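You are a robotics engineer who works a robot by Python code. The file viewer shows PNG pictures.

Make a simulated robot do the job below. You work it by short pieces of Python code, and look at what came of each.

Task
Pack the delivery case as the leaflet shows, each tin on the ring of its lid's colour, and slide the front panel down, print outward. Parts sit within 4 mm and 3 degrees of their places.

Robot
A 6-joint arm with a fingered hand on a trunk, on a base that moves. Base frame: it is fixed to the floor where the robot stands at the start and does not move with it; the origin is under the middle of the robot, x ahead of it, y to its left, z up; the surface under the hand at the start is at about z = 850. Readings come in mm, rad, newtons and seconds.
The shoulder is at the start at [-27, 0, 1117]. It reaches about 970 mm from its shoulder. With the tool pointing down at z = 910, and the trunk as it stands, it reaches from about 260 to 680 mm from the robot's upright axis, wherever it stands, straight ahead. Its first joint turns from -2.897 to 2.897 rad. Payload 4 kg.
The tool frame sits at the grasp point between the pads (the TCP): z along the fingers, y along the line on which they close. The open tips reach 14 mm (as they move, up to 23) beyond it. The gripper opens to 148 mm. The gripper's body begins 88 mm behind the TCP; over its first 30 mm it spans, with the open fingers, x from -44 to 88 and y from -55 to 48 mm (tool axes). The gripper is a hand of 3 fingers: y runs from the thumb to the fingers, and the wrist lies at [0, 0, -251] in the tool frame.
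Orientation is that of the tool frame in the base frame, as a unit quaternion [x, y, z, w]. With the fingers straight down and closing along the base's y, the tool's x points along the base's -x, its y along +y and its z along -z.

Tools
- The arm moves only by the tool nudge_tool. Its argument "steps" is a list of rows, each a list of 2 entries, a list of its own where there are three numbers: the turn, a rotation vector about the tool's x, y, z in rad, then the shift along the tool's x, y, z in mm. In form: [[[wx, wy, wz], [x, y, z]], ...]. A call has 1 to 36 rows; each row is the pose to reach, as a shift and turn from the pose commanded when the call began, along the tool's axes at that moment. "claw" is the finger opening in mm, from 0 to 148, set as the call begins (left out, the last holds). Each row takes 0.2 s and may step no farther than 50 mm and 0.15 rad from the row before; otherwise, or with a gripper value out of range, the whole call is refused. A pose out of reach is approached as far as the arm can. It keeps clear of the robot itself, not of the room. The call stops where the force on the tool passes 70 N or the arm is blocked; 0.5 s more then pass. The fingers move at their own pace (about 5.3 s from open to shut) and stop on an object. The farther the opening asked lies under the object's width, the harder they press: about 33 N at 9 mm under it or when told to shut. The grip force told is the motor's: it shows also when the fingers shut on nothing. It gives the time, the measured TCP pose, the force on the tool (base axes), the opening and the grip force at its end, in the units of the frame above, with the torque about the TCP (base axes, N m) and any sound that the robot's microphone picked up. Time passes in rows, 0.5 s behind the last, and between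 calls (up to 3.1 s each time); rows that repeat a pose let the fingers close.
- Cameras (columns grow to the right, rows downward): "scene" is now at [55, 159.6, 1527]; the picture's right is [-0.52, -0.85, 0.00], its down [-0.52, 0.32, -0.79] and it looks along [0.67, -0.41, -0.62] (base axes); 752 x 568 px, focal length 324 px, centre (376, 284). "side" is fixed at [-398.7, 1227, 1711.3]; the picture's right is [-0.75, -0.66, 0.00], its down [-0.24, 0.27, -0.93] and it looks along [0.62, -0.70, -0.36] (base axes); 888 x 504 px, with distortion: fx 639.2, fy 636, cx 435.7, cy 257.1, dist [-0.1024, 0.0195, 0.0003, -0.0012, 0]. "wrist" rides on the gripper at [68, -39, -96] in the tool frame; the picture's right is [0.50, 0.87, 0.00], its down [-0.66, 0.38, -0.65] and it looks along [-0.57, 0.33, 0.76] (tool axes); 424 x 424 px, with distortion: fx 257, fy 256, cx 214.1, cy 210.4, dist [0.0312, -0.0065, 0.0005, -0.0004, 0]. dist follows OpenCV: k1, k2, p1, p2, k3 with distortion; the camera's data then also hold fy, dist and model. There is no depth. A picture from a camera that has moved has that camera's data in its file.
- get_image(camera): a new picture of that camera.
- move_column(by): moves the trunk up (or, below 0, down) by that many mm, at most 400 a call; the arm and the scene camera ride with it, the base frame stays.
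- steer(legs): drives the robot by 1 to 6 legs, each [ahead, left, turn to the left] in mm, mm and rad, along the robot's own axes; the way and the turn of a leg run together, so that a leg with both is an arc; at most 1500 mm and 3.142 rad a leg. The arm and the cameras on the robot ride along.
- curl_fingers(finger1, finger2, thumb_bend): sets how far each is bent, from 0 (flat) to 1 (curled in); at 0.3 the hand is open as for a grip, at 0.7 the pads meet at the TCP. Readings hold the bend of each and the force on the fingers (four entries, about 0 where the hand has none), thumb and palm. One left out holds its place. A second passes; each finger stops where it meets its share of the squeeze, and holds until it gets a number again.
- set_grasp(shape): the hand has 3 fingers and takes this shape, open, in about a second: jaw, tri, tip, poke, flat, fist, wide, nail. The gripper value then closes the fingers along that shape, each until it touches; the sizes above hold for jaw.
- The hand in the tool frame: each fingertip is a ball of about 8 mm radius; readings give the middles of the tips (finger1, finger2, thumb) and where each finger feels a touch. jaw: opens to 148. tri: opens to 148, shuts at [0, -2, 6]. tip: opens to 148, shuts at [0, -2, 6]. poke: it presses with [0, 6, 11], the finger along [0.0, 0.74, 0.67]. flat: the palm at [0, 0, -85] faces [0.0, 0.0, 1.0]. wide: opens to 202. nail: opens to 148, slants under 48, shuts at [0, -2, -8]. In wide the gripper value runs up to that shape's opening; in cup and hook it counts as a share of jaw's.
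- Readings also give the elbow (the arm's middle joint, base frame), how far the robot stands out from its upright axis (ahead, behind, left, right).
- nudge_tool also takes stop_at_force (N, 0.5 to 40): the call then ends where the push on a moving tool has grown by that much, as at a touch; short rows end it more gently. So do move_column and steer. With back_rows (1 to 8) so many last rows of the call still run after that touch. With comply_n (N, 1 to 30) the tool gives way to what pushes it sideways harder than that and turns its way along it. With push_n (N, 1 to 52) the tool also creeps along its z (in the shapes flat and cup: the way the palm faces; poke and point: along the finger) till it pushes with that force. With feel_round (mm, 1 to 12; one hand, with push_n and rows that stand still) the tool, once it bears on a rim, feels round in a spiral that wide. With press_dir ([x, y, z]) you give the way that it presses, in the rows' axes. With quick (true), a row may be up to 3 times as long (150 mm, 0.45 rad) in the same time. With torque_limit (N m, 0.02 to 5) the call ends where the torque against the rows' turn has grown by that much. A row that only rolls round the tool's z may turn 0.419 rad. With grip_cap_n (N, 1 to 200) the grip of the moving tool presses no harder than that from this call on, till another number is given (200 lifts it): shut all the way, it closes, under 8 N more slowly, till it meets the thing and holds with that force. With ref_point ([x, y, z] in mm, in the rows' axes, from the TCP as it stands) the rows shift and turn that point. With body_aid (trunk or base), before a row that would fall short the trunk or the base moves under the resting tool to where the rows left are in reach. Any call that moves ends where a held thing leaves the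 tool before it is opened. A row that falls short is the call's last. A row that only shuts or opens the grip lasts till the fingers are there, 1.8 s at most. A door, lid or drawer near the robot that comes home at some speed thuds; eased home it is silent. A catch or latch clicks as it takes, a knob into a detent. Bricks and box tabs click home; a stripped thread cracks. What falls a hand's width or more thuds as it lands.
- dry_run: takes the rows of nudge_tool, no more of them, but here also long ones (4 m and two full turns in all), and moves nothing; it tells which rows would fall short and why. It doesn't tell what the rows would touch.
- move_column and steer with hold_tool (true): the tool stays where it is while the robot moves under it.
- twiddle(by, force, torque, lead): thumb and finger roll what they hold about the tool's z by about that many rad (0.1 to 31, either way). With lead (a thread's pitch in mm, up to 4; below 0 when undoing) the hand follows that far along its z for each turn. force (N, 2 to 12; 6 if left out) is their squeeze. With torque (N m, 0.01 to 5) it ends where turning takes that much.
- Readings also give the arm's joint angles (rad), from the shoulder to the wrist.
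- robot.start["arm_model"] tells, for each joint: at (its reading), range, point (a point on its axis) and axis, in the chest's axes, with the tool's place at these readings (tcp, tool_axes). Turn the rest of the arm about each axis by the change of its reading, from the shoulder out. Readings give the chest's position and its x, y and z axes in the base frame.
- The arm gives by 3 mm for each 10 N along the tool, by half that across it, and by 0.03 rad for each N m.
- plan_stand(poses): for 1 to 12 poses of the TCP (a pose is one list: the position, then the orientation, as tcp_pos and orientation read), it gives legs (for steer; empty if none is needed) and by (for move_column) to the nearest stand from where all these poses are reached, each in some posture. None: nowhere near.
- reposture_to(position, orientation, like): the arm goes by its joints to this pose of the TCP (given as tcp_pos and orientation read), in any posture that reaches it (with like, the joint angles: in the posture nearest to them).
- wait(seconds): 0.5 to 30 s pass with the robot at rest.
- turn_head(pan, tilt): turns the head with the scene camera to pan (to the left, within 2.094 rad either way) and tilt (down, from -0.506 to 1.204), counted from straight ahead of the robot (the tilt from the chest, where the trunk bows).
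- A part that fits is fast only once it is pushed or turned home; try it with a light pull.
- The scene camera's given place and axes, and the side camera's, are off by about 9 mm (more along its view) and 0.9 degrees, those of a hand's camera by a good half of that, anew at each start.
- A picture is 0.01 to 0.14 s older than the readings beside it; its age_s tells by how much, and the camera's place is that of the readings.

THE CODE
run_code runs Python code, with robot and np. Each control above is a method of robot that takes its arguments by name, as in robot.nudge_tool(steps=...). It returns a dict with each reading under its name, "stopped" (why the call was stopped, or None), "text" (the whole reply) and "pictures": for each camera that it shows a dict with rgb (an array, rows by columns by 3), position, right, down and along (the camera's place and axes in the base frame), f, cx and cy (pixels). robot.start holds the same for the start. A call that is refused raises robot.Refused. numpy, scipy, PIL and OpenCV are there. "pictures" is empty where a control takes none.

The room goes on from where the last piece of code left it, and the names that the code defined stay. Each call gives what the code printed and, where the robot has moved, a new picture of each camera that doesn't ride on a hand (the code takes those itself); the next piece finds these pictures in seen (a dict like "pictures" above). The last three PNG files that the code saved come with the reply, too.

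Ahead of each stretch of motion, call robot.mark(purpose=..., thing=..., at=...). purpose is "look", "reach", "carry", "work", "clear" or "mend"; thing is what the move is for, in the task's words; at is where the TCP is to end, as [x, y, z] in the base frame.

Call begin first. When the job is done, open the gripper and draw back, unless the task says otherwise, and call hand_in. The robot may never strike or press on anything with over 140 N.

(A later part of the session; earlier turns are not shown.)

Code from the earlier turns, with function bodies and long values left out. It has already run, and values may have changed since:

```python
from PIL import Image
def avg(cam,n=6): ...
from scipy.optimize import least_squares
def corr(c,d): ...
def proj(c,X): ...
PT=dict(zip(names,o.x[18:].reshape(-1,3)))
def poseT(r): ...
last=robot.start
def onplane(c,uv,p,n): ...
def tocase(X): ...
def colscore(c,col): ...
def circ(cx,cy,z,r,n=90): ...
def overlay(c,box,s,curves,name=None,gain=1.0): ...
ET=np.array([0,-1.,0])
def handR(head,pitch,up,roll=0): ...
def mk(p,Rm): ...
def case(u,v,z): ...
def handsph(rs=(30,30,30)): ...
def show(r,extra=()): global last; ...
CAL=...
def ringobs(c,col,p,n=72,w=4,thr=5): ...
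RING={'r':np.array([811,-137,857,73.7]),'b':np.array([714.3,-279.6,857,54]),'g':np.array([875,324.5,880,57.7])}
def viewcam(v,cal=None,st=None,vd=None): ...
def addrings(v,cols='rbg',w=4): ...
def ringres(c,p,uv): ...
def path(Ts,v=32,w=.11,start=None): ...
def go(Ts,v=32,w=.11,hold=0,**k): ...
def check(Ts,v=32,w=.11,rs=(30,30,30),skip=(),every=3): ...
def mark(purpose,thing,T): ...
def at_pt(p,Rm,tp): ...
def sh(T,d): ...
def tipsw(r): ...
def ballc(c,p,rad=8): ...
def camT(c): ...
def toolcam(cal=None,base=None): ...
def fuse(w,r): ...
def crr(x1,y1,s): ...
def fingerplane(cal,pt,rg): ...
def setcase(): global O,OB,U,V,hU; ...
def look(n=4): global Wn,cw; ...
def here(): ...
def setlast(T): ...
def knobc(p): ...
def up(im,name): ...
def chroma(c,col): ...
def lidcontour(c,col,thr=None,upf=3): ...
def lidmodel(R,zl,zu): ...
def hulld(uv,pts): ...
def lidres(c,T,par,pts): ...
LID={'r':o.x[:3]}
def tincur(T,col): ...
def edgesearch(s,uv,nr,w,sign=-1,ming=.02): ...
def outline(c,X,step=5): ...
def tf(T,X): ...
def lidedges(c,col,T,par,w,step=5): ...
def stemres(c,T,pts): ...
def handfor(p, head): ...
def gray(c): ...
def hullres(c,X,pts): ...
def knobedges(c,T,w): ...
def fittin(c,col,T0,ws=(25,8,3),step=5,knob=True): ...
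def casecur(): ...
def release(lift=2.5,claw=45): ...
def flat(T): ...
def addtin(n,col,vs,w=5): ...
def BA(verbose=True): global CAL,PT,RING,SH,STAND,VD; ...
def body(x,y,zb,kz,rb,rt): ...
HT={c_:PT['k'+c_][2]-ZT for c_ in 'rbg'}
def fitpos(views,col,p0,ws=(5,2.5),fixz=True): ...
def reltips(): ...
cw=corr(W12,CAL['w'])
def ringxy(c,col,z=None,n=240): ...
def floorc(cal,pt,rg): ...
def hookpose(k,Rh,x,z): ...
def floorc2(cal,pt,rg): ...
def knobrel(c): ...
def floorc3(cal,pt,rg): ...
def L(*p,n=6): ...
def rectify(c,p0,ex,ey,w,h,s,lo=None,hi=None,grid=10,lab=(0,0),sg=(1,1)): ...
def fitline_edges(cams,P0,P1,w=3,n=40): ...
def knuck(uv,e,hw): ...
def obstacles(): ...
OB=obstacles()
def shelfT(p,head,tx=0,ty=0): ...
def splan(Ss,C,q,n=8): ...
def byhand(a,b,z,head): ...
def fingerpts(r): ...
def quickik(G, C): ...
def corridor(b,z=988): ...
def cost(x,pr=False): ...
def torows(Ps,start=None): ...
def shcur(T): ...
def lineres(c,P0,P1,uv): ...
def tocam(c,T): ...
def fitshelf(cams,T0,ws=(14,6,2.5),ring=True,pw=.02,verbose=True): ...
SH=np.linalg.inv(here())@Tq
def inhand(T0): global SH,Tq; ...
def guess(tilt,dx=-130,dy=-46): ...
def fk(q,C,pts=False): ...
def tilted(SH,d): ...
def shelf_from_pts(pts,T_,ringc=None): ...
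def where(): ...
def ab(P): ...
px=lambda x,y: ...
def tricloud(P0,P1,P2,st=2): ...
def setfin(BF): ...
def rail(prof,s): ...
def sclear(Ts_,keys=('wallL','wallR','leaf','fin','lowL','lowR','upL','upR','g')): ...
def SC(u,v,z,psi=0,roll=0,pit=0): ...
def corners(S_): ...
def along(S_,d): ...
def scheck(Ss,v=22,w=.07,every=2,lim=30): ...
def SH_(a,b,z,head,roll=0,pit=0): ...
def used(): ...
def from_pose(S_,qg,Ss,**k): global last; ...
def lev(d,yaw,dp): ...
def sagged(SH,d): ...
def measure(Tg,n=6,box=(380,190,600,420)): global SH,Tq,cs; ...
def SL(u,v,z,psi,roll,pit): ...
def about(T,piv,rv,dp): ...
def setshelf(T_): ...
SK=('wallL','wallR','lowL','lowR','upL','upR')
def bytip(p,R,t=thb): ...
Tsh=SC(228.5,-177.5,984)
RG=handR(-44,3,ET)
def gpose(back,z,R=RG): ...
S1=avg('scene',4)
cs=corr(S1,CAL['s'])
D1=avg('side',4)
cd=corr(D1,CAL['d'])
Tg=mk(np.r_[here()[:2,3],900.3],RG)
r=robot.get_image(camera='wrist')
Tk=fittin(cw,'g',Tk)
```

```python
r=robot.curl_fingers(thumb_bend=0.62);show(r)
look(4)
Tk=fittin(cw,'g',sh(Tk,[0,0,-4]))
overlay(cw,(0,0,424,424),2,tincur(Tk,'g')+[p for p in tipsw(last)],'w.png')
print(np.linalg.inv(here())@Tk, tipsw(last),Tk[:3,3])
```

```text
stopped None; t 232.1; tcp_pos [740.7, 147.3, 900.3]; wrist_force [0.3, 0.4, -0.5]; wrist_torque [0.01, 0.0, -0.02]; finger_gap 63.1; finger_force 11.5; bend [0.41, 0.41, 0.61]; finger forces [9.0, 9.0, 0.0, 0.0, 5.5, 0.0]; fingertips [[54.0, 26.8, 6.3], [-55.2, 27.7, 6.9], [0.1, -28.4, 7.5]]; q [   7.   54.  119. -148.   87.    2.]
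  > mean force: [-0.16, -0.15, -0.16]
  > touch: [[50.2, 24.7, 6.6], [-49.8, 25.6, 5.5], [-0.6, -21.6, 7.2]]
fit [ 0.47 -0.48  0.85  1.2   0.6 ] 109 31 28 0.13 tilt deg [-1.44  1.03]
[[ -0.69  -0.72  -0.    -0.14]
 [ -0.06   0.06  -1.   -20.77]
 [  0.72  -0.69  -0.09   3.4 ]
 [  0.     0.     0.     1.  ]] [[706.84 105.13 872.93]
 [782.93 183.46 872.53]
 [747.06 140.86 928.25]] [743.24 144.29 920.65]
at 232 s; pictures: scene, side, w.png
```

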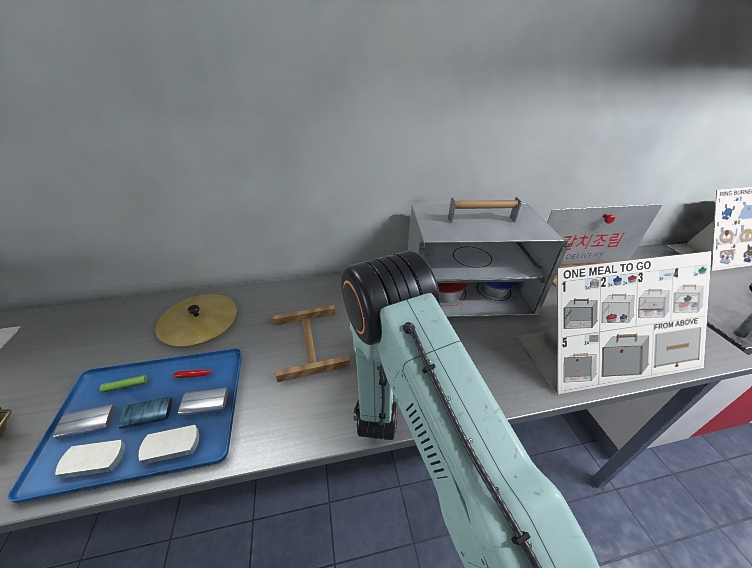

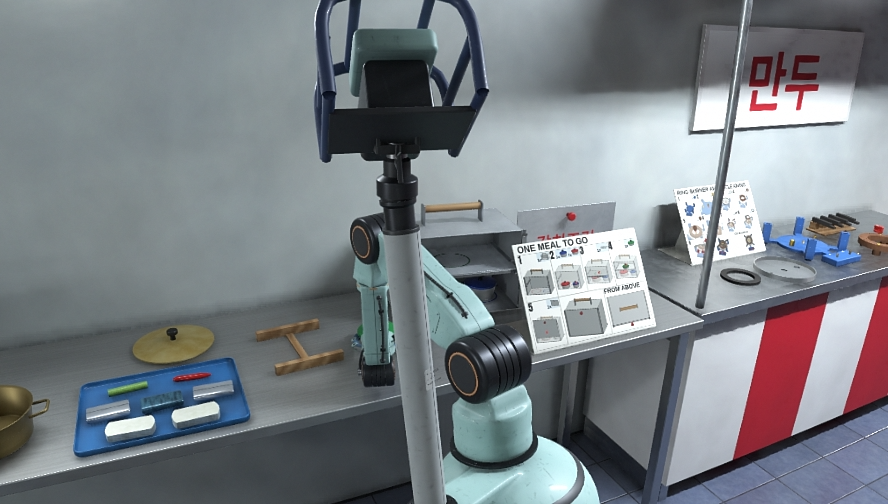

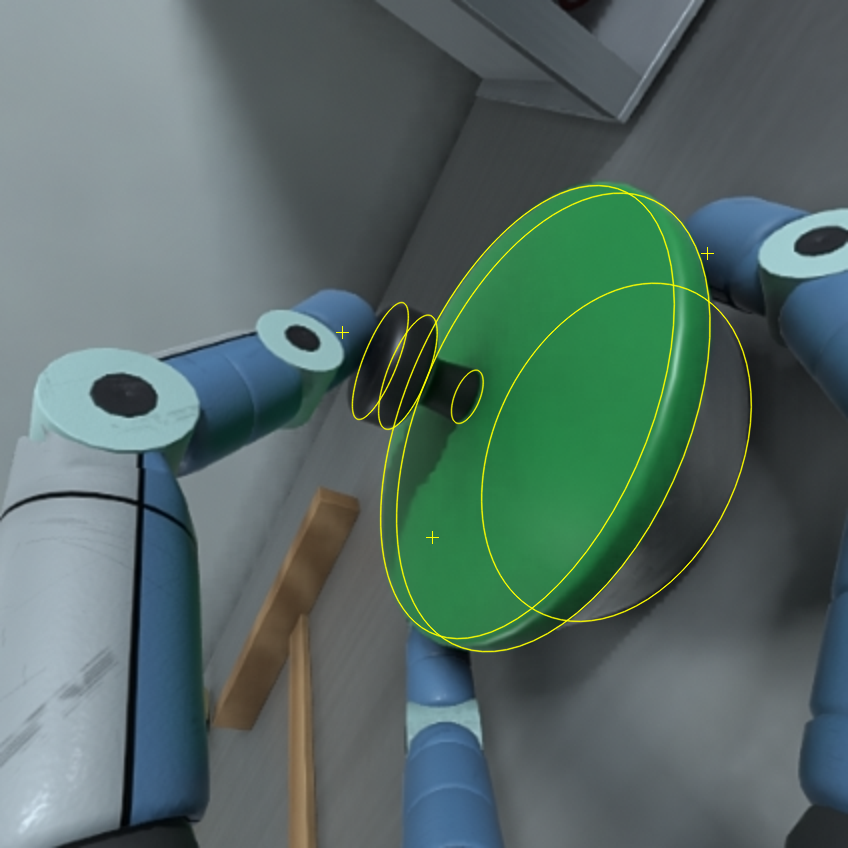

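```python
look(4)
Tk=fittin(cw,'g',Tk);H=here();Hi=np.linalg.inv(H);print(Hi@Tk)
def toolpt(uv,n,d):
    n=np.array(n,float);P=onplane(cw,np.array(uv,float),tf(H,(n*d)[None])[0],H[:3,:3]@n);return tf(Hi,np.atleast_2d(P))[0]
for w_ in (8,10,12):
    print(w_,[toolpt(np.array(uv)/2,[1,0,0],w_).round(1) for uv in [(124,395),(37,385),(198,405),(302,338),(258,325),(0,470),(0,600)]])
print(handsph((60,60,28)).round(0))
Image.fromarray(np.clip(cw['rgb']*1.3,0,255).astype(np.uint8)).resize((1272,1272),Image.BICUBIC).save('w2.png')
```

```text
fit [ 0.    0.01 -0.    0.    0.02] 106 29 28 0.13 tilt deg [-1.42  1.02]
[[ -0.69  -0.72  -0.    -0.14]
 [ -0.06   0.06  -1.   -20.76]
 [  0.72  -0.69  -0.09   3.4 ]
 [  0.     0.     0.     1.  ]]
8 [array([  8. , -55.5, -41. ]), array([  8. , -63.6, -44.2]), array([  8. , -47.4, -38. ]), array([  8. , -37.4, -12.7]), array([  8. , -45. , -14.7]), array([  8. , -60.6, -56.4]), array([  8. , -53.8, -68.7])]
10 [array([ 10. , -55.1, -42.8]), array([ 10. , -62.8, -46. ]), array([ 10. , -47.2, -40. ]), array([ 10. , -37.6, -15.6]), array([ 10. , -44.9, -17.5]), array([ 10. , -59.9, -57.7]), array([ 10. , -53.4, -69.5])]
12 [array([ 12. , -54.6, -44.7]), array([ 12. , -62. , -47.7]), array([ 12., -47., -42.]), array([ 12. , -37.8, -18.5]), array([ 12. , -44.8, -20.4]), array([ 12. , -59.3, -59. ]), array([ 12. , -53. , -70.4])]
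[[  32.   18.  -95.    9.]
 [  37.   22.  -83.    9.]
 [  43.   25.  -70.    9.]
 [  48.   28.  -58.    9.]
 [  53.   31.  -46.    9.]
 [  53.   31.  -46.    9.]
 [  54.   31.  -38.    9.]
 [  54.   31.  -30.    9.]
 [  54.   31.  -23.    9.]
 [  54.   31.  -15.    9.]
 [  54.   31.  -15.    9.]
 [  54.   31.  -10.    9.]
 [  53.   31.   -4.    9.]
 [  53.   30.    1.    9.]
 [  52.   30.    6.    9.]
 [  23.   13. -103.   23.]
 [ -32.   18.  -95.    9.]
 [ -37.   22.  -83.    9.]
 [ -43.   25.  -70.    9.]
 [ -48.   28.  -58.    9.]
 [ -53.   31.  -46.    9.]
 [ -53.   31.  -46.    9.]
 [ -54.   31.  -38.    9.]
 [ -54.   31.  -30.    9.]
 [ -54.   31.  -23.    9.]
 [ -54.   31.  -15.    9.]
 [ -54.   31.  -15.    9.]
 [ -54.   31.  -10.    9.]
 [ -53.   31.   -4.    9.]
 [ -53.   30.    1.    9.]
 [ -52.   30.    6.    9.]
 [ -23.   13. -103.   23.]
 [   0.  -37.  -95.    9.]
 [   0.  -42.  -82.    9.]
 [   0.  -46.  -69.    9.]
 [   0.  -51.  -56.    9.]
 [   0.  -56.  -43.    9.]
 [   0.  -56.  -43.    9.]
 [   0.  -52.  -36.    9.]
 [   0.  -48.  -28.    9.]
 [   0.  -44.  -21.    9.]
 [   0.  -41.  -13.    9.]
 [   0.  -41.  -13.    9.]
 [   0.  -38.   -8.    9.]
 [   0.  -34.   -4.    9.]
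 [   0.  -31.    1.    9.]
 [   0.  -28.    6.    9.]
 [   0.  -26. -103.   23.]
 [   0.    0. -110.   38.]
 [   0.    0. -130.   36.]
 [   0.    0. -150.   35.]
 [   0.    0. -170.   35.]
 [   0.    0. -195.   40.]
 [   0.    0. -220.   42.]
 [   0.    0. -251.   50.]
 [  74.  -42. -104.   17.]
 [  52.  -30. -110.   15.]]
at 232 s; pictures: w2.png
```

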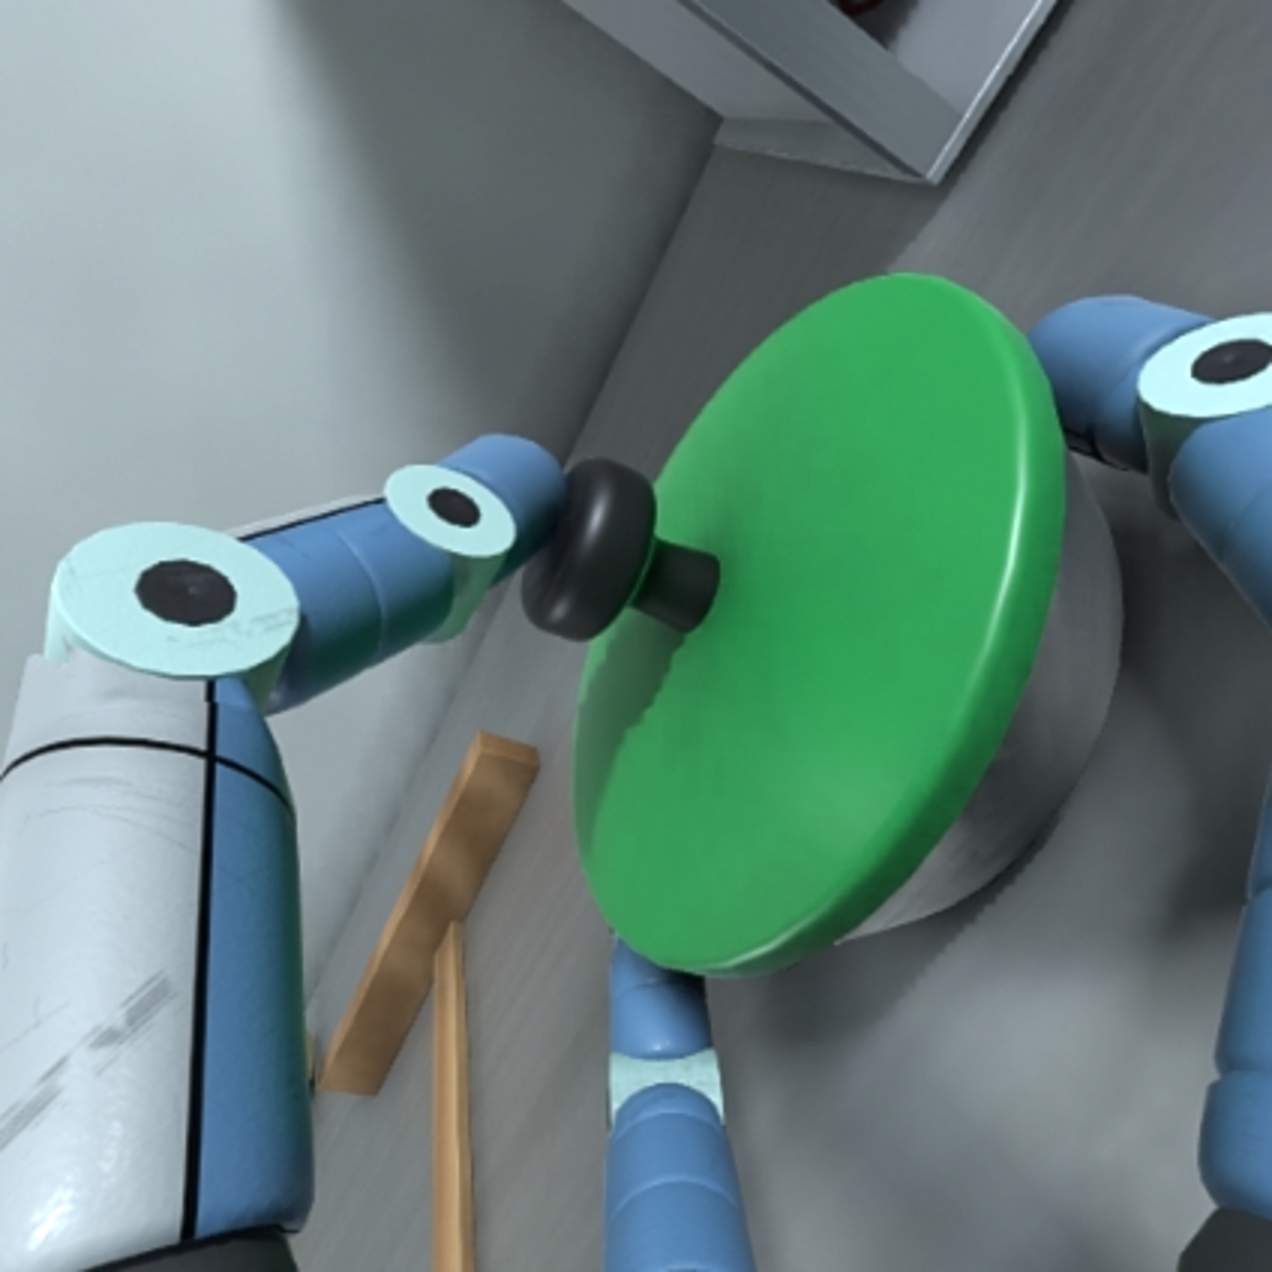

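```python
GK=Hi@Tk
tb=tf(GK,np.array([[0,0,-64.5]]))[0];print('tin bottom in tool',tb)
def tinpose(u,v,dz,head=-62,pitch=4.7): return bytip(case(u,v,984.4+dz),handR(head,pitch,ET),tb)
setlast(here())
print(tocase(tf(here(),tb[None])[0]))
Ts=[sh(here(),[0,0,35]),tinpose(-110,215,-20,-52,4),tinpose(-100,120,12,-59),tinpose(-65,55,12,-62)]
check(Ts+[tinpose(10,15,8),tinpose(50,5,4),tinpose(118,0,4)],v=22,w=.06,rs=(60,60,28),skip=SK+('g',),every=2)
```

```text
tin bottom in tool [-0.09 43.5   8.91]
[[-101.01  274.33  856.18]]
1 [   7.   52.  120. -148.   87.    1.] err 0.0 min5 87 step 1  {'slat': 37, 'tab': 11}
2 [   7.   47.  123. -148.   84.   -0.] err 0.0 min5 84 step 3  {'slat': 41, 'tab': 33}
3 [   8.   40.  126. -145.   81.   -2.] err 0.0 min5 81 step 3  {}
4 [  11.   35.  128. -143.   78.   -4.] err 0.0 min5 78 step 2  {}
5 [  15.   32.  129. -143.   76.   -5.] err 0.0 min5 76 step 2  {}
6 [  20.   30.  129. -145.   73.   -5.] err 0.0 min5 73 step 3  {}
7 [  25.   31.  126. -147.   71.   -5.] err 0.0 min5 71 step 3  {}
8 [  29.   33.  121. -150.   67.   -6.] err 0.0 min5 67 step 3  {'shelf': 47}
9 [  32.   36.  114. -151.   63.   -7.] err 0.0 min5 63 step 4  {'case': 39, 'shelf': 19}
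10 [  34.   40.  105. -152.   58.   -9.] err 0.0 min5 58 step 5  {'case': 16, 'shelf': 13}
11 [  34.   45.   95. -151.   53.  -11.] err 0.0 min5 53 step 5  {'case': 6, 'r': 55, 'shelf': 9}
12 [  34.   49.   85. -149.   48.  -15.] err 0.0 min5 48 step 6  {'case': 6, 'r': 49, 'shelf': 9}
13 [  34.   52.   78. -147.   45.  -18.] err 0.0 min5 45 step 3  {'case': 6, 'r': 49, 'shelf': 9}
25 every row is in reach
fingertips at the last pose, as now bent (base frame): [[726.0, -230.0, 1005.0], [824.0, -179.0, 1004.0], [778.0, -209.0, 1060.0]]
at 232 s; pictures: scene, side
```

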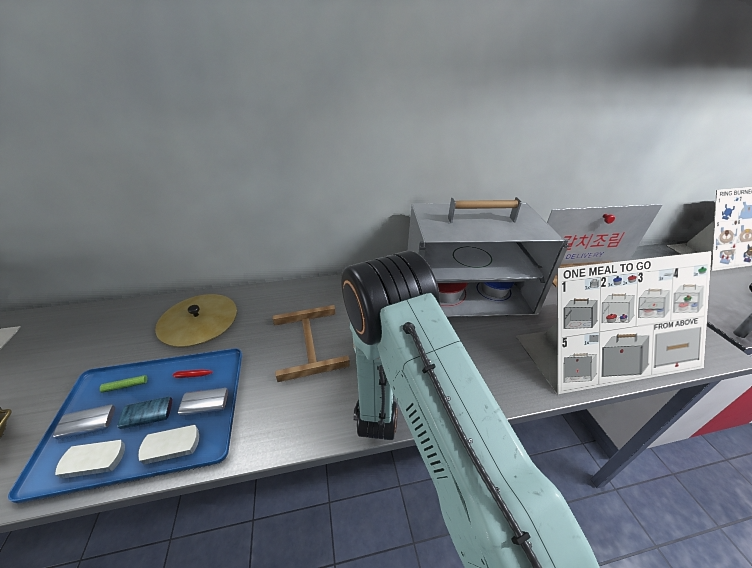

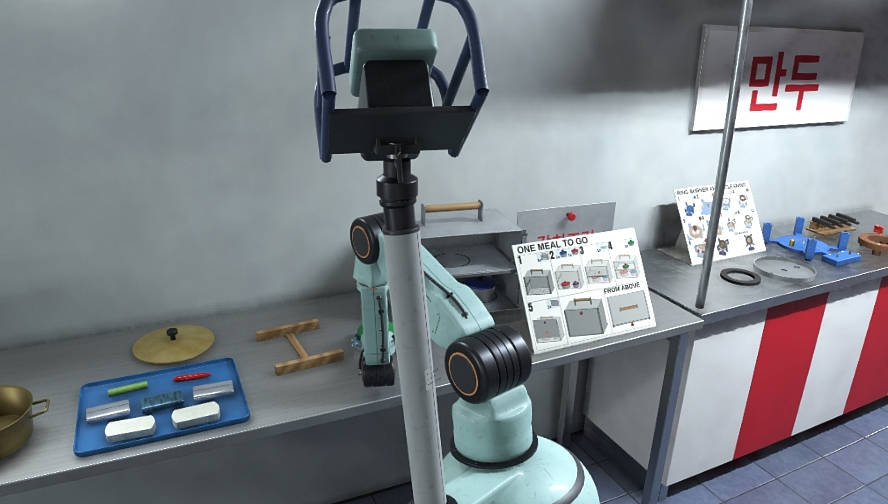

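```python
print(tocase(np.r_[ringxy(cs,'g'),984.4]))
mark('carry','green tin',Ts[-1])
r=go([sh(here(),[0,0,20])],v=11)
look(2);Tk=fittin(cw,'g',here()@GK);G2=np.linalg.inv(here())@Tk;print(G2)
if np.linalg.norm(G2[:3,3]-GK[:3,3])<2.5 and abs(G2[2,2]-GK[2,2])<.04:
    GK=G2;setlast(here())
    r=go(Ts[1:],v=22,w=.06)
    look(4);Tk=fittin(cw,'g',here()@GK);GK=np.linalg.inv(here())@Tk;print(GK)
overlay(cw,(0,0,424,424),3,tincur(Tk,'g')+casecur()+[circ(*RING['g'])],'w.png',1.3);
```

```text
ring 12 [ 0.73 -1.07] 0.09
[[119.2   -0.49 984.4 ]]
stopped None; t 233.2; tcp_pos [738.8, 146.3, 919.4]; wrist_force [0.1, 0.7, -2.3]; wrist_torque [0.03, 0.02, 0.01]; finger_gap 62.6; finger_force 12.6; bend [0.4, 0.4, 0.61]; finger forces [7.5, 7.4, 0.0, 0.1, 9.7, 0.0]; fingertips [[55.0, 30.9, 5.8], [-55.9, 30.8, 6.9], [0.1, -23.0, 5.9]]; q [   7.   51.  121. -148.   86.    1.]
  > touch: [[50.4, 28.8, 6.5], [-51.3, 28.6, 4.7], [-0.1, -18.2, 6.2]]
  > joints allow a turn about the tool's z of: [2.967, -2.967]
rows 4 err mm [-1.14 -1.11 -0.7 ] deg [ 0.12  0.05 -0.03]
fit [-1.24  1.2  -4.78 -1.32 -1.38] 107 28 28 0.18 tilt deg [-2.71  2.25]
[[ -0.69  -0.72  -0.    -0.13]
 [ -0.08   0.08  -0.99 -15.9 ]
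 [  0.72  -0.69  -0.12   1.95]
 [  0.     0.     0.     1.  ]]
at 233 s; pictures: scene, side, w.png
```

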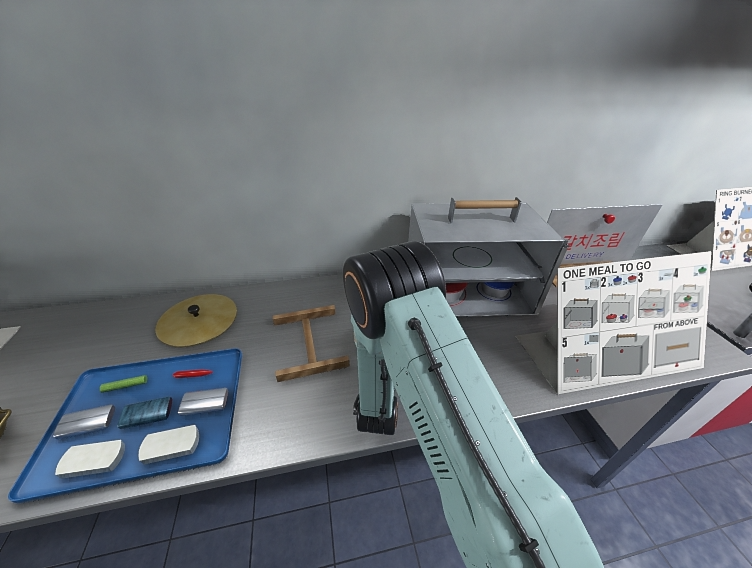

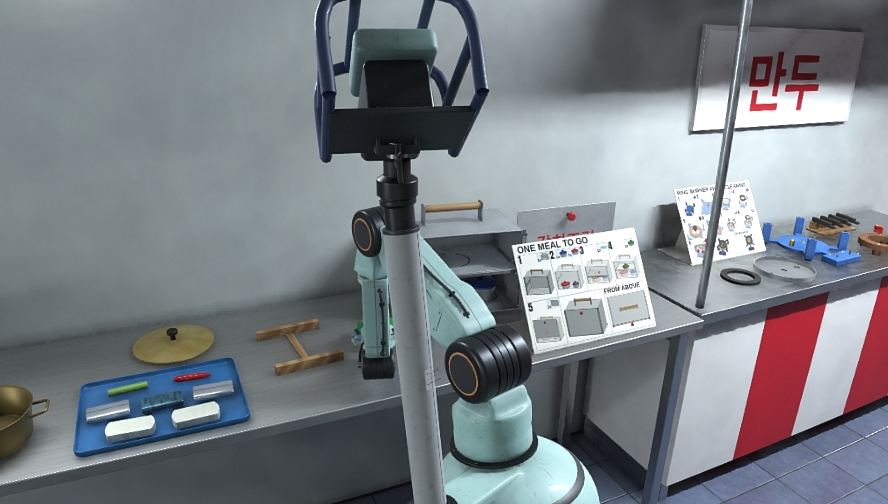

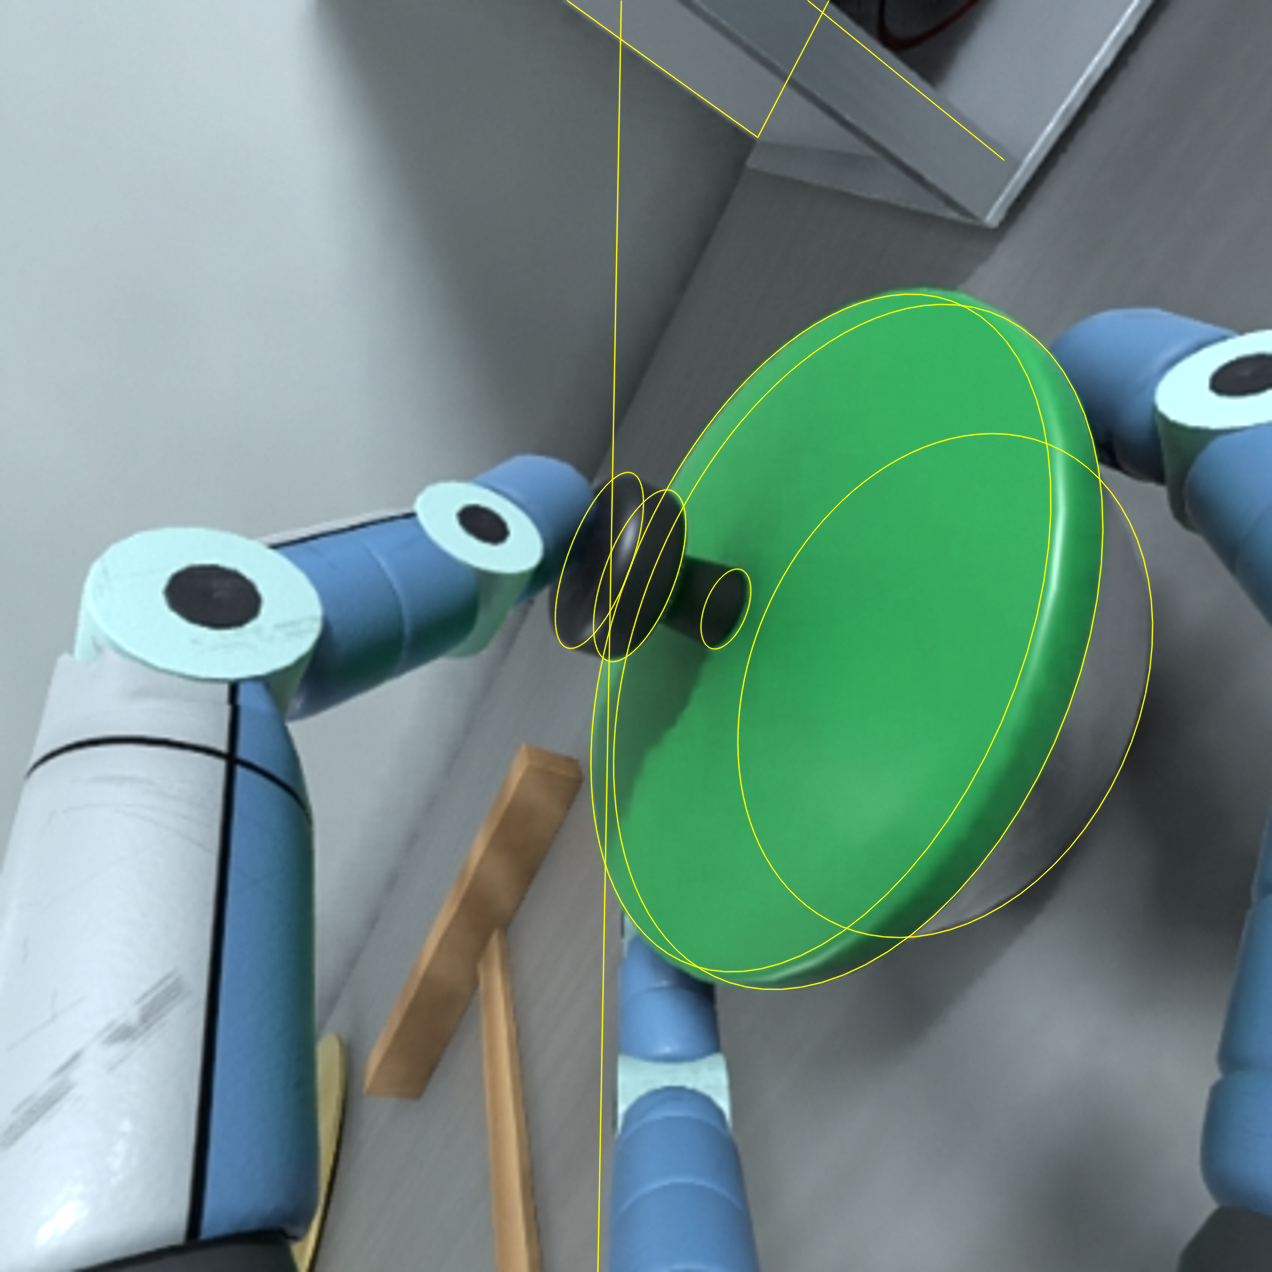

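```python
look(4);Tk=fittin(cw,'g',Tk);G3=np.linalg.inv(here())@Tk;print(G3,np.degrees(G3[2,2]),np.degrees(G2[2,2]))
overlay(cw,(0,0,424,424),3,tincur(Tk,'g'),'w.png',1.3);
```

```text
fit [-0.01  0.01  0.01 -0.01  0.01] 106 26 28 0.17 tilt deg [-2.69  2.26]
[[ -0.69  -0.72  -0.    -0.13]
 [ -0.08   0.08  -0.99 -15.9 ]
 [  0.72  -0.69  -0.12   1.93]
 [  0.     0.     0.     1.  ]] -6.786170216141223 -6.790216684122507
at 233 s; pictures: w.png
```

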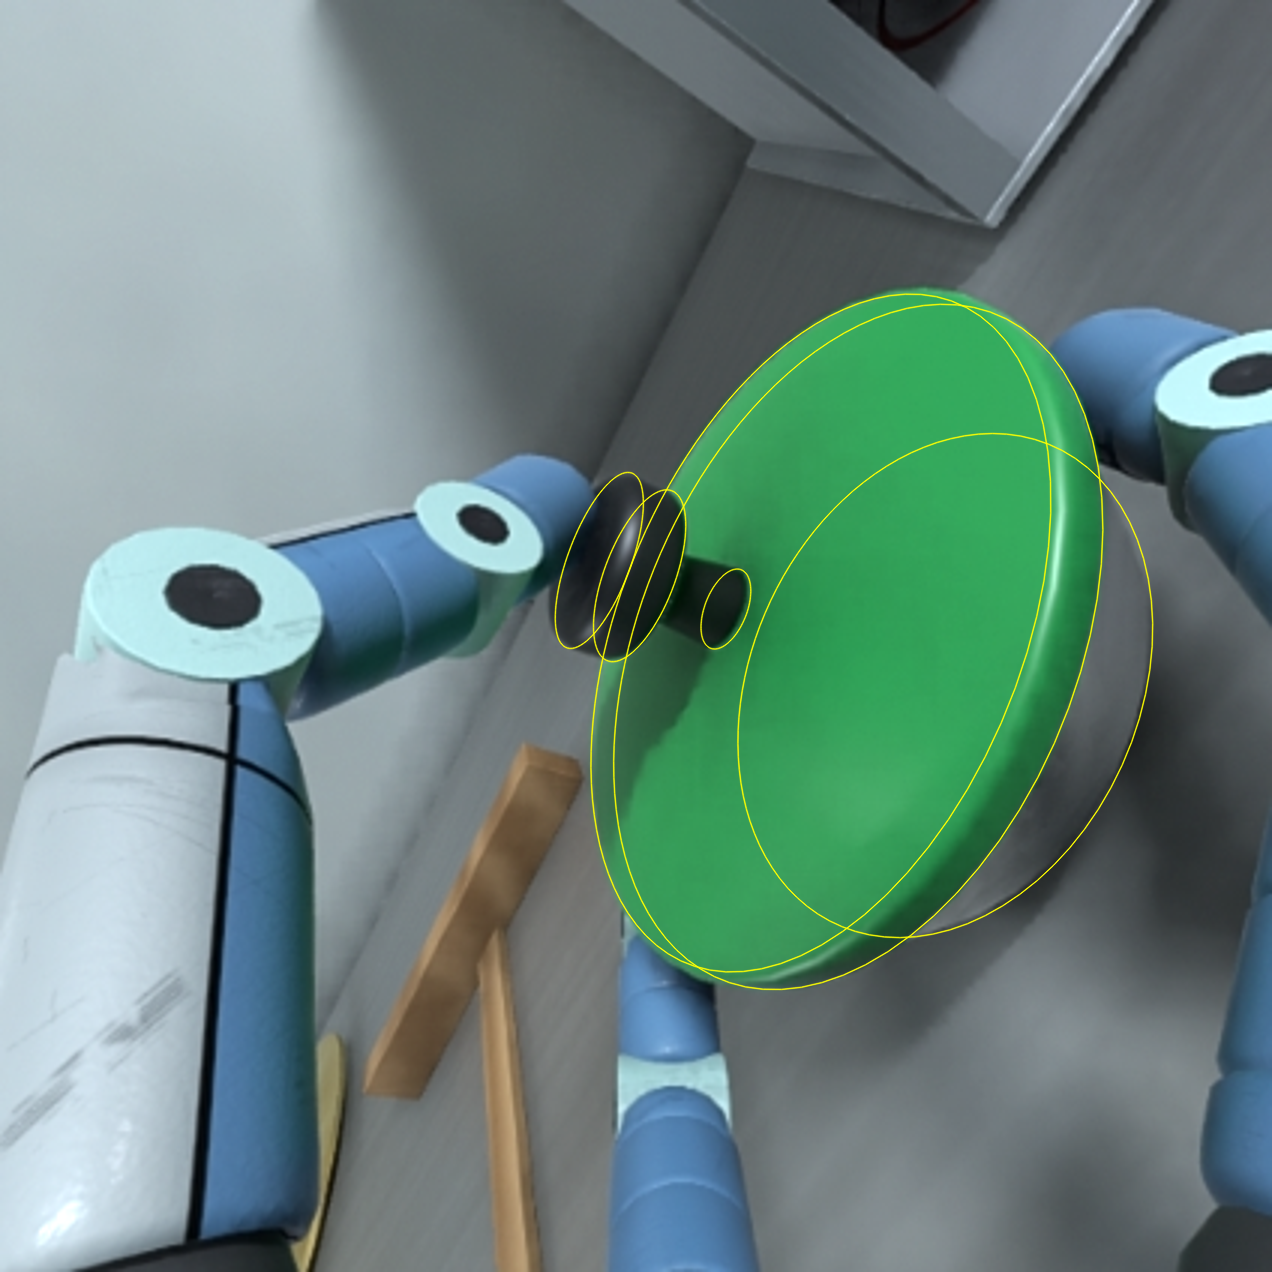

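```python
GK=G3;tb=tf(GK,np.array([[0,0,-64.5]]))[0];print(tb)
def tinpose(u,v,dz,head=-62,pitch=6.): return bytip(case(u,v,984.4+dz),handR(head,pitch,ET),tb)
setlast(here())
Ts=[tinpose(-108,255,-70,-47,4),tinpose(-110,205,-15,-52,5),tinpose(-100,120,12,-59),tinpose(-65,55,12,-62)]
mark('carry','green tin',Ts[-1])
r=go(Ts,v=22,w=.06)
look(4);Tk=fittin(cw,'g',here()@GK);GK=np.linalg.inv(here())@Tk;print(GK,np.degrees(GK[2,2]))
overlay(cw,(0,0,424,424),3,tincur(Tk,'g')+casecur()+[circ(*RING['g'])],'w.png',1.3);
```

```text
[-0.06 48.14  9.57]
stopped None; t 236.6; tcp_pos [651.1, -55.1, 1045.0]; wrist_force [-0.2, 0.0, -1.9]; wrist_torque [0.0, 0.0, 0.0]; finger_gap 62.6; finger_force 12.5; bend [0.4, 0.4, 0.61]; finger forces [7.4, 7.4, 0.0, 0.0, 9.6, 0.1]; fingertips [[55.0, 30.9, 5.8], [-55.9, 30.8, 6.9], [0.1, -23.0, 5.9]]; q [  29.   32.  121. -150.   65.   -7.]
  > touch: [[50.9, 28.6, 6.7], [-51.2, 29.5, 5.6], [-0.5, -18.3, 6.0]]
  > joints allow a turn about the tool's z of: [3.142, -2.793]
rows 15 err mm [-0.74  0.69 -0.28] deg [-0.26  0.11  0.02]
fit [-0.01  0.01 -0.16 -0.08 -0.03] 101 29 27 0.17 tilt deg [-0.2  1.1]
[[ -0.69  -0.72  -0.    -0.13]
 [ -0.09   0.08  -0.99 -15.74]
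 [  0.72  -0.69  -0.12   1.93]
 [  0.     0.     0.     1.  ]] -6.869301668538515
at 237 s; pictures: scene, side, w.png
```

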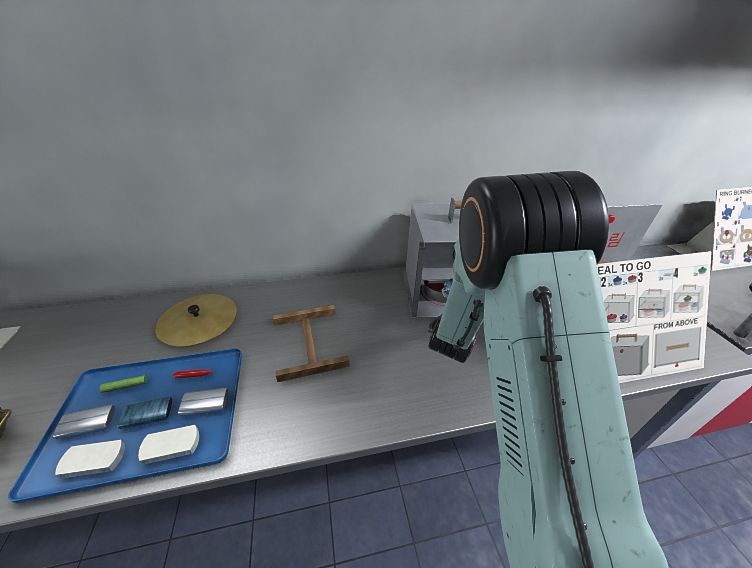

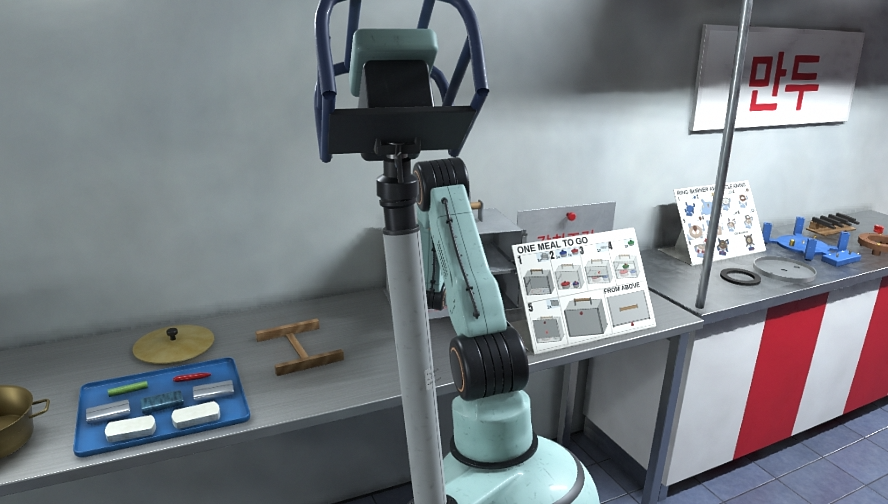

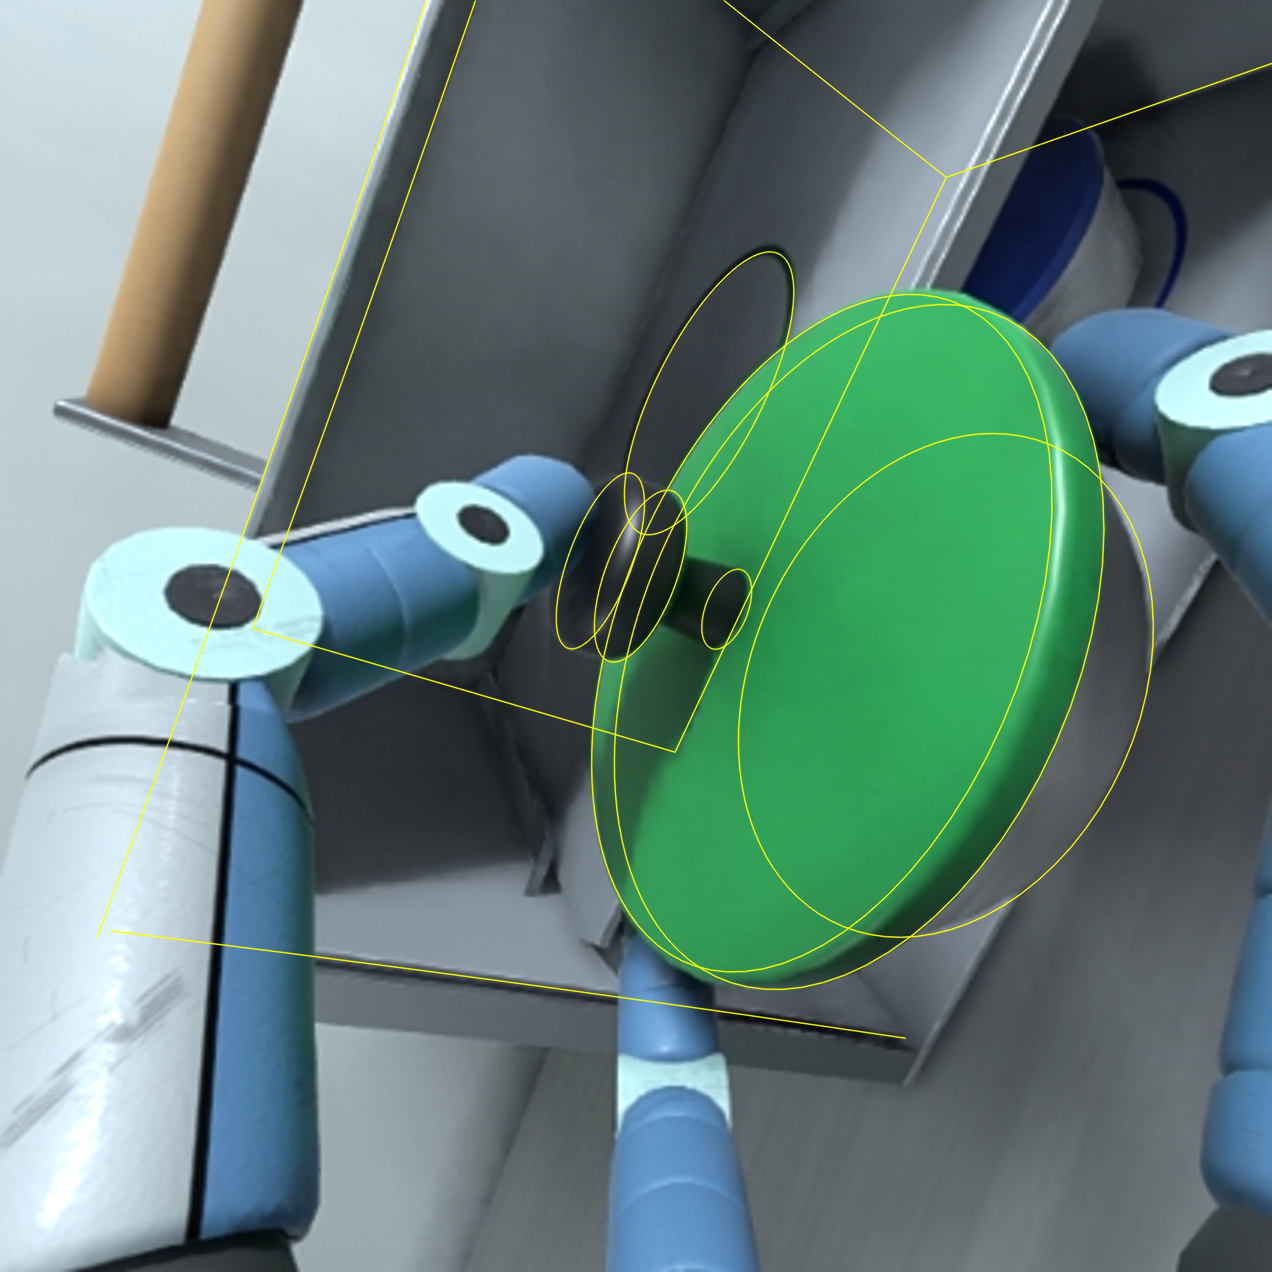

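```python
look(10)
Tk=fittin(cw,'g',Tk)
a_=overlay(cw,(270,0,400,130),8,[],None,1.3);b_=overlay(cw,(110,220,240,350),8,[],None,1.8)
Image.fromarray(np.hstack([a_,b_])).save('w.png')
print(tocase(cw['position']))
g=cw['rgb'].astype(float).mean(2)
from scipy.ndimage import map_coordinates
def prof(c,f,ts,ss):
    g=c['rgb'].astype(float).mean(2);out=[]
    for t in ts:
        uv=proj(c,np.array([f(t,s) for s in ss]));out.append(map_coordinates(g,[uv[:,1]-.5,uv[:,0]-.5],order=1).mean())
    return np.array(out)
zs=np.arange(966,996,.5);print(proj(cw,np.array([case(7.5,-70,984),case(7.5,-20,984)])))
print(list(zip(zs.tolist(),prof(cw,lambda z,v:case(7.5,v,z),zs,np.linspace(-70,-25,30)).round().tolist())))
zs=np.arange(1098,1114,.5);print(proj(cw,np.array([case(0,-25,1108),case(0,25,1108)])))
print(list(zip(zs.tolist(),prof(cw,lambda z,v:case(0,v,z),zs,np.linspace(-25,25,30)).round().tolist())))
print(SH,tocase(Tsh[:3,3]))
```

```text
fit [ 0.   -0.    0.   -0.01 -0.  ] 101 32 27 0.15 tilt deg [-0.21  1.11]
[[-175.97   43.86 1097.7 ]]
[[329.07  46.55]
 [297.74 111.94]]
[(966.0, 44.0), (966.5, 44.0), (967.0, 43.0), (967.5, 43.0), (968.0, 43.0), (968.5, 43.0), (969.0, 43.0), (969.5, 42.0), (970.0, 41.0), (970.5, 44.0), (971.0, 50.0), (971.5, 61.0), (972.0, 70.0), (972.5, 76.0), (973.0, 76.0), (973.5, 76.0), (974.0, 75.0), (974.5, 75.0), (975.0, 75.0), (975.5, 75.0), (976.0, 75.0), (976.5, 74.0), (977.0, 74.0), (977.5, 74.0), (978.0, 74.0), (978.5, 73.0), (979.0, 72.0), (979.5, 79.0), (980.0, 97.0), (980.5, 121.0), (981.0, 131.0), (981.5, 124.0), (982.0, 112.0), (982.5, 105.0), (983.0, 104.0), (983.5, 105.0), (984.0, 118.0), (984.5, 140.0), (985.0, 151.0), (985.5, 147.0), (986.0, 137.0), (986.5, 132.0), (987.0, 131.0), (987.5, 132.0), (988.0, 132.0), (988.5, 132.0), (989.0, 132.0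), (989.5, 133.0), (990.0, 132.0), (990.5, 133.0), (991.0, 133.0), (991.5, 133.0), (992.0, 133.0), (992.5, 133.0), (993.0, 133.0), (993.5, 132.0), (994.0, 132.0), (994.5, 132.0), (995.0, 131.0), (995.5, 131.0)]
[[146.54  -4.35]
 [115.95  85.62]]
[(1098.0, 70.0), (1098.5, 69.0), (1099.0, 68.0), (1099.5, 67.0), (1100.0, 66.0), (1100.5, 65.0), (1101.0, 63.0), (1101.5, 55.0), (1102.0, 47.0), (1102.5, 48.0), (1103.0, 49.0), (1103.5, 51.0), (1104.0, 52.0), (1104.5, 51.0), (1105.0, 51.0), (1105.5, 51.0), (1106.0, 51.0), (1106.5, 59.0), (1107.0, 78.0), (1107.5, 105.0), (1108.0, 116.0), (1108.5, 133.0), (1109.0, 162.0), (1109.5, 148.0), (1110.0, 147.0), (1110.5, 148.0), (1111.0, 148.0), (1111.5, 148.0), (1112.0, 148.0), (1112.5, 143.0), (1113.0, 143.0), (1113.5, 143.0)]
[[  0.06  -0.4    0.92  -1.02]
 [  0.44  -0.82  -0.38  35.08]
 [  0.9    0.42   0.12 129.48]
 [  0.     0.     0.     1.  ]] [[118.  -0. 984.]]
at 237 s; pictures: none, as the robot has not moved
```

```python
_cs=colscore
def colscore(c,col): return -c['rgb'].astype(np.float32).mean(2) if col=='k' else _cs(c,col)
RING['k']=RING['g'].copy()
for c_ in (cw,cs,cd):
    for z_ in (984.4,985): print(z_,tocase(np.r_[ringxy(c_,'k',z_),z_]))
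uv=ringobs(cw,'k',RING['g'],n=240,w=4);o=least_squares(lambda x:ringres(cw,np.r_[x,57.47],uv),RING['g'][:3],loss='soft_l1');print(len(uv),tocase(o.x),np.median(abs(o.fun)))
uv=ringobs(cs,'k',RING['g'],n=240,w=3);o=least_squares(lambda x:ringres(cs,np.r_[x,984.6,57.47],uv),RING['g'][:2],loss='soft_l1');print(len(uv),tocase(np.r_[o.x,984.6]),np.median(abs(o.fun)))
```

```text
ring 105 [ 2.71 -3.14] 0.23
984.4 [[121.99  -1.13 984.4 ]]
ring 102 [ 1.85 -1.94] 0.31
985 [[120.61  -0.6  985.  ]]
ring 74 [ 1.54 -2.2 ] 0.06
984.4 [[120.5   -0.98 984.4 ]]
ring 74 [ 1.12 -1.54] 0.07
985 [[119.78  -0.66 985.  ]]
ring 19 [  8.08 -11.29] 0.32
984.4 [[130.97  -4.97 984.4 ]]
ring 25 [ 10.86 -17.08] 0.6
985 [[136.48  -8.26 985.  ]]
107 [[117.69   0.15 985.61]] 0.04802978291714369
135 [[120.13  -0.78 984.6 ]] 0.08311489928717468
at 237 s; pictures: none, as the robot has not moved
```

```python
RING['g'][:3]=case(117.9,0,985.5);RING['k']=RING['g'].copy()
GK=np.linalg.inv(here())@Tk;tb=tf(GK,np.array([[0,0,-64.5]]))[0]
setlast(here())
mark('carry','green tin',tinpose(118,0,0))
r=go([tinpose(-25,35,8),tinpose(20,16,4)],v=18,w=.06)
look(6);Tk=fittin(cw,'g',here()@GK);print(np.linalg.inv(here())@Tk)
print('tin bottom',tocase(tf(Tk,np.array([[0,0,-64.5]]))[0]),'thumb top',tocase(tf(here(),np.array([[0,-64,-42.]]))[0]))
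zs=np.arange(1104,1111,.25);print(proj(cw,np.array([case(0,-5,1108),case(0,15,1108)])))
print(list(zip(zs.tolist(),prof(cw,lambda z,v:case(0,v,z),zs,np.linspace(-15,5,30)).round().tolist())))
overlay(cw,(0,0,424,424),3,tincur(Tk,'g')+casecur()+[circ(*RING['g'])],'w.png',1.3);
```

```text
stopped None; t 238.7; tcp_pos [701.7, -134.5, 1037.8]; wrist_force [0.2, -0.6, -1.1]; wrist_torque [0.06, 0.02, -0.02]; finger_gap 62.6; finger_force 12.0; bend [0.4, 0.4, 0.61]; finger forces [7.4, 7.4, 0.0, 0.0, 9.7, 0.0]; fingertips [[55.0, 30.9, 5.8], [-55.9, 30.8, 6.9], [0.1, -23.0, 5.9]]; q [  33.   40.  103. -151.   55.  -10.]
  > touch: [[49.8, 28.6, 7.4], [-51.0, 29.4, 4.7], [-0.7, -18.3, 6.5]]
  > joints allow a turn about the tool's z of: [3.142, -2.793]
rows 8 err mm [0.45 0.59 0.36] deg [ 0.07 -0.23  0.1 ]
fit [ 0.08 -0.01 -0.14 -0.09  0.04] 81 30 27 0.15 tilt deg [-0.53  0.85]
[[ -0.69  -0.72  -0.    -0.19]
 [ -0.09   0.09  -0.99 -15.61]
 [  0.72  -0.69  -0.12   2.  ]
 [  0.     0.     0.     1.  ]]
tin bottom [[ 20.06  16.79 989.35]] thumb top [[ -15.21   35.37 1106.53]]
[[ 71.75  61.1 ]
 [ 51.2  129.06]]
[(1104.0, 50.0), (1104.25, 50.0), (1104.5, 50.0), (1104.75, 50.0), (1105.0, 50.0), (1105.25, 50.0), (1105.5, 50.0), (1105.75, 49.0), (1106.0, 52.0), (1106.25, 65.0), (1106.5, 73.0), (1106.75, 82.0), (1107.0, 103.0), (1107.25, 124.0), (1107.5, 129.0), (1107.75, 129.0), (1108.0, 129.0), (1108.25, 139.0), (1108.5, 163.0), (1108.75, 163.0), (1109.0, 161.0), (1109.25, 168.0), (1109.5, 168.0), (1109.75, 168.0), (1110.0, 168.0), (1110.25, 168.0), (1110.5, 168.0), (1110.75, 168.0)]
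at 239 s; pictures: scene, side, w.png
```

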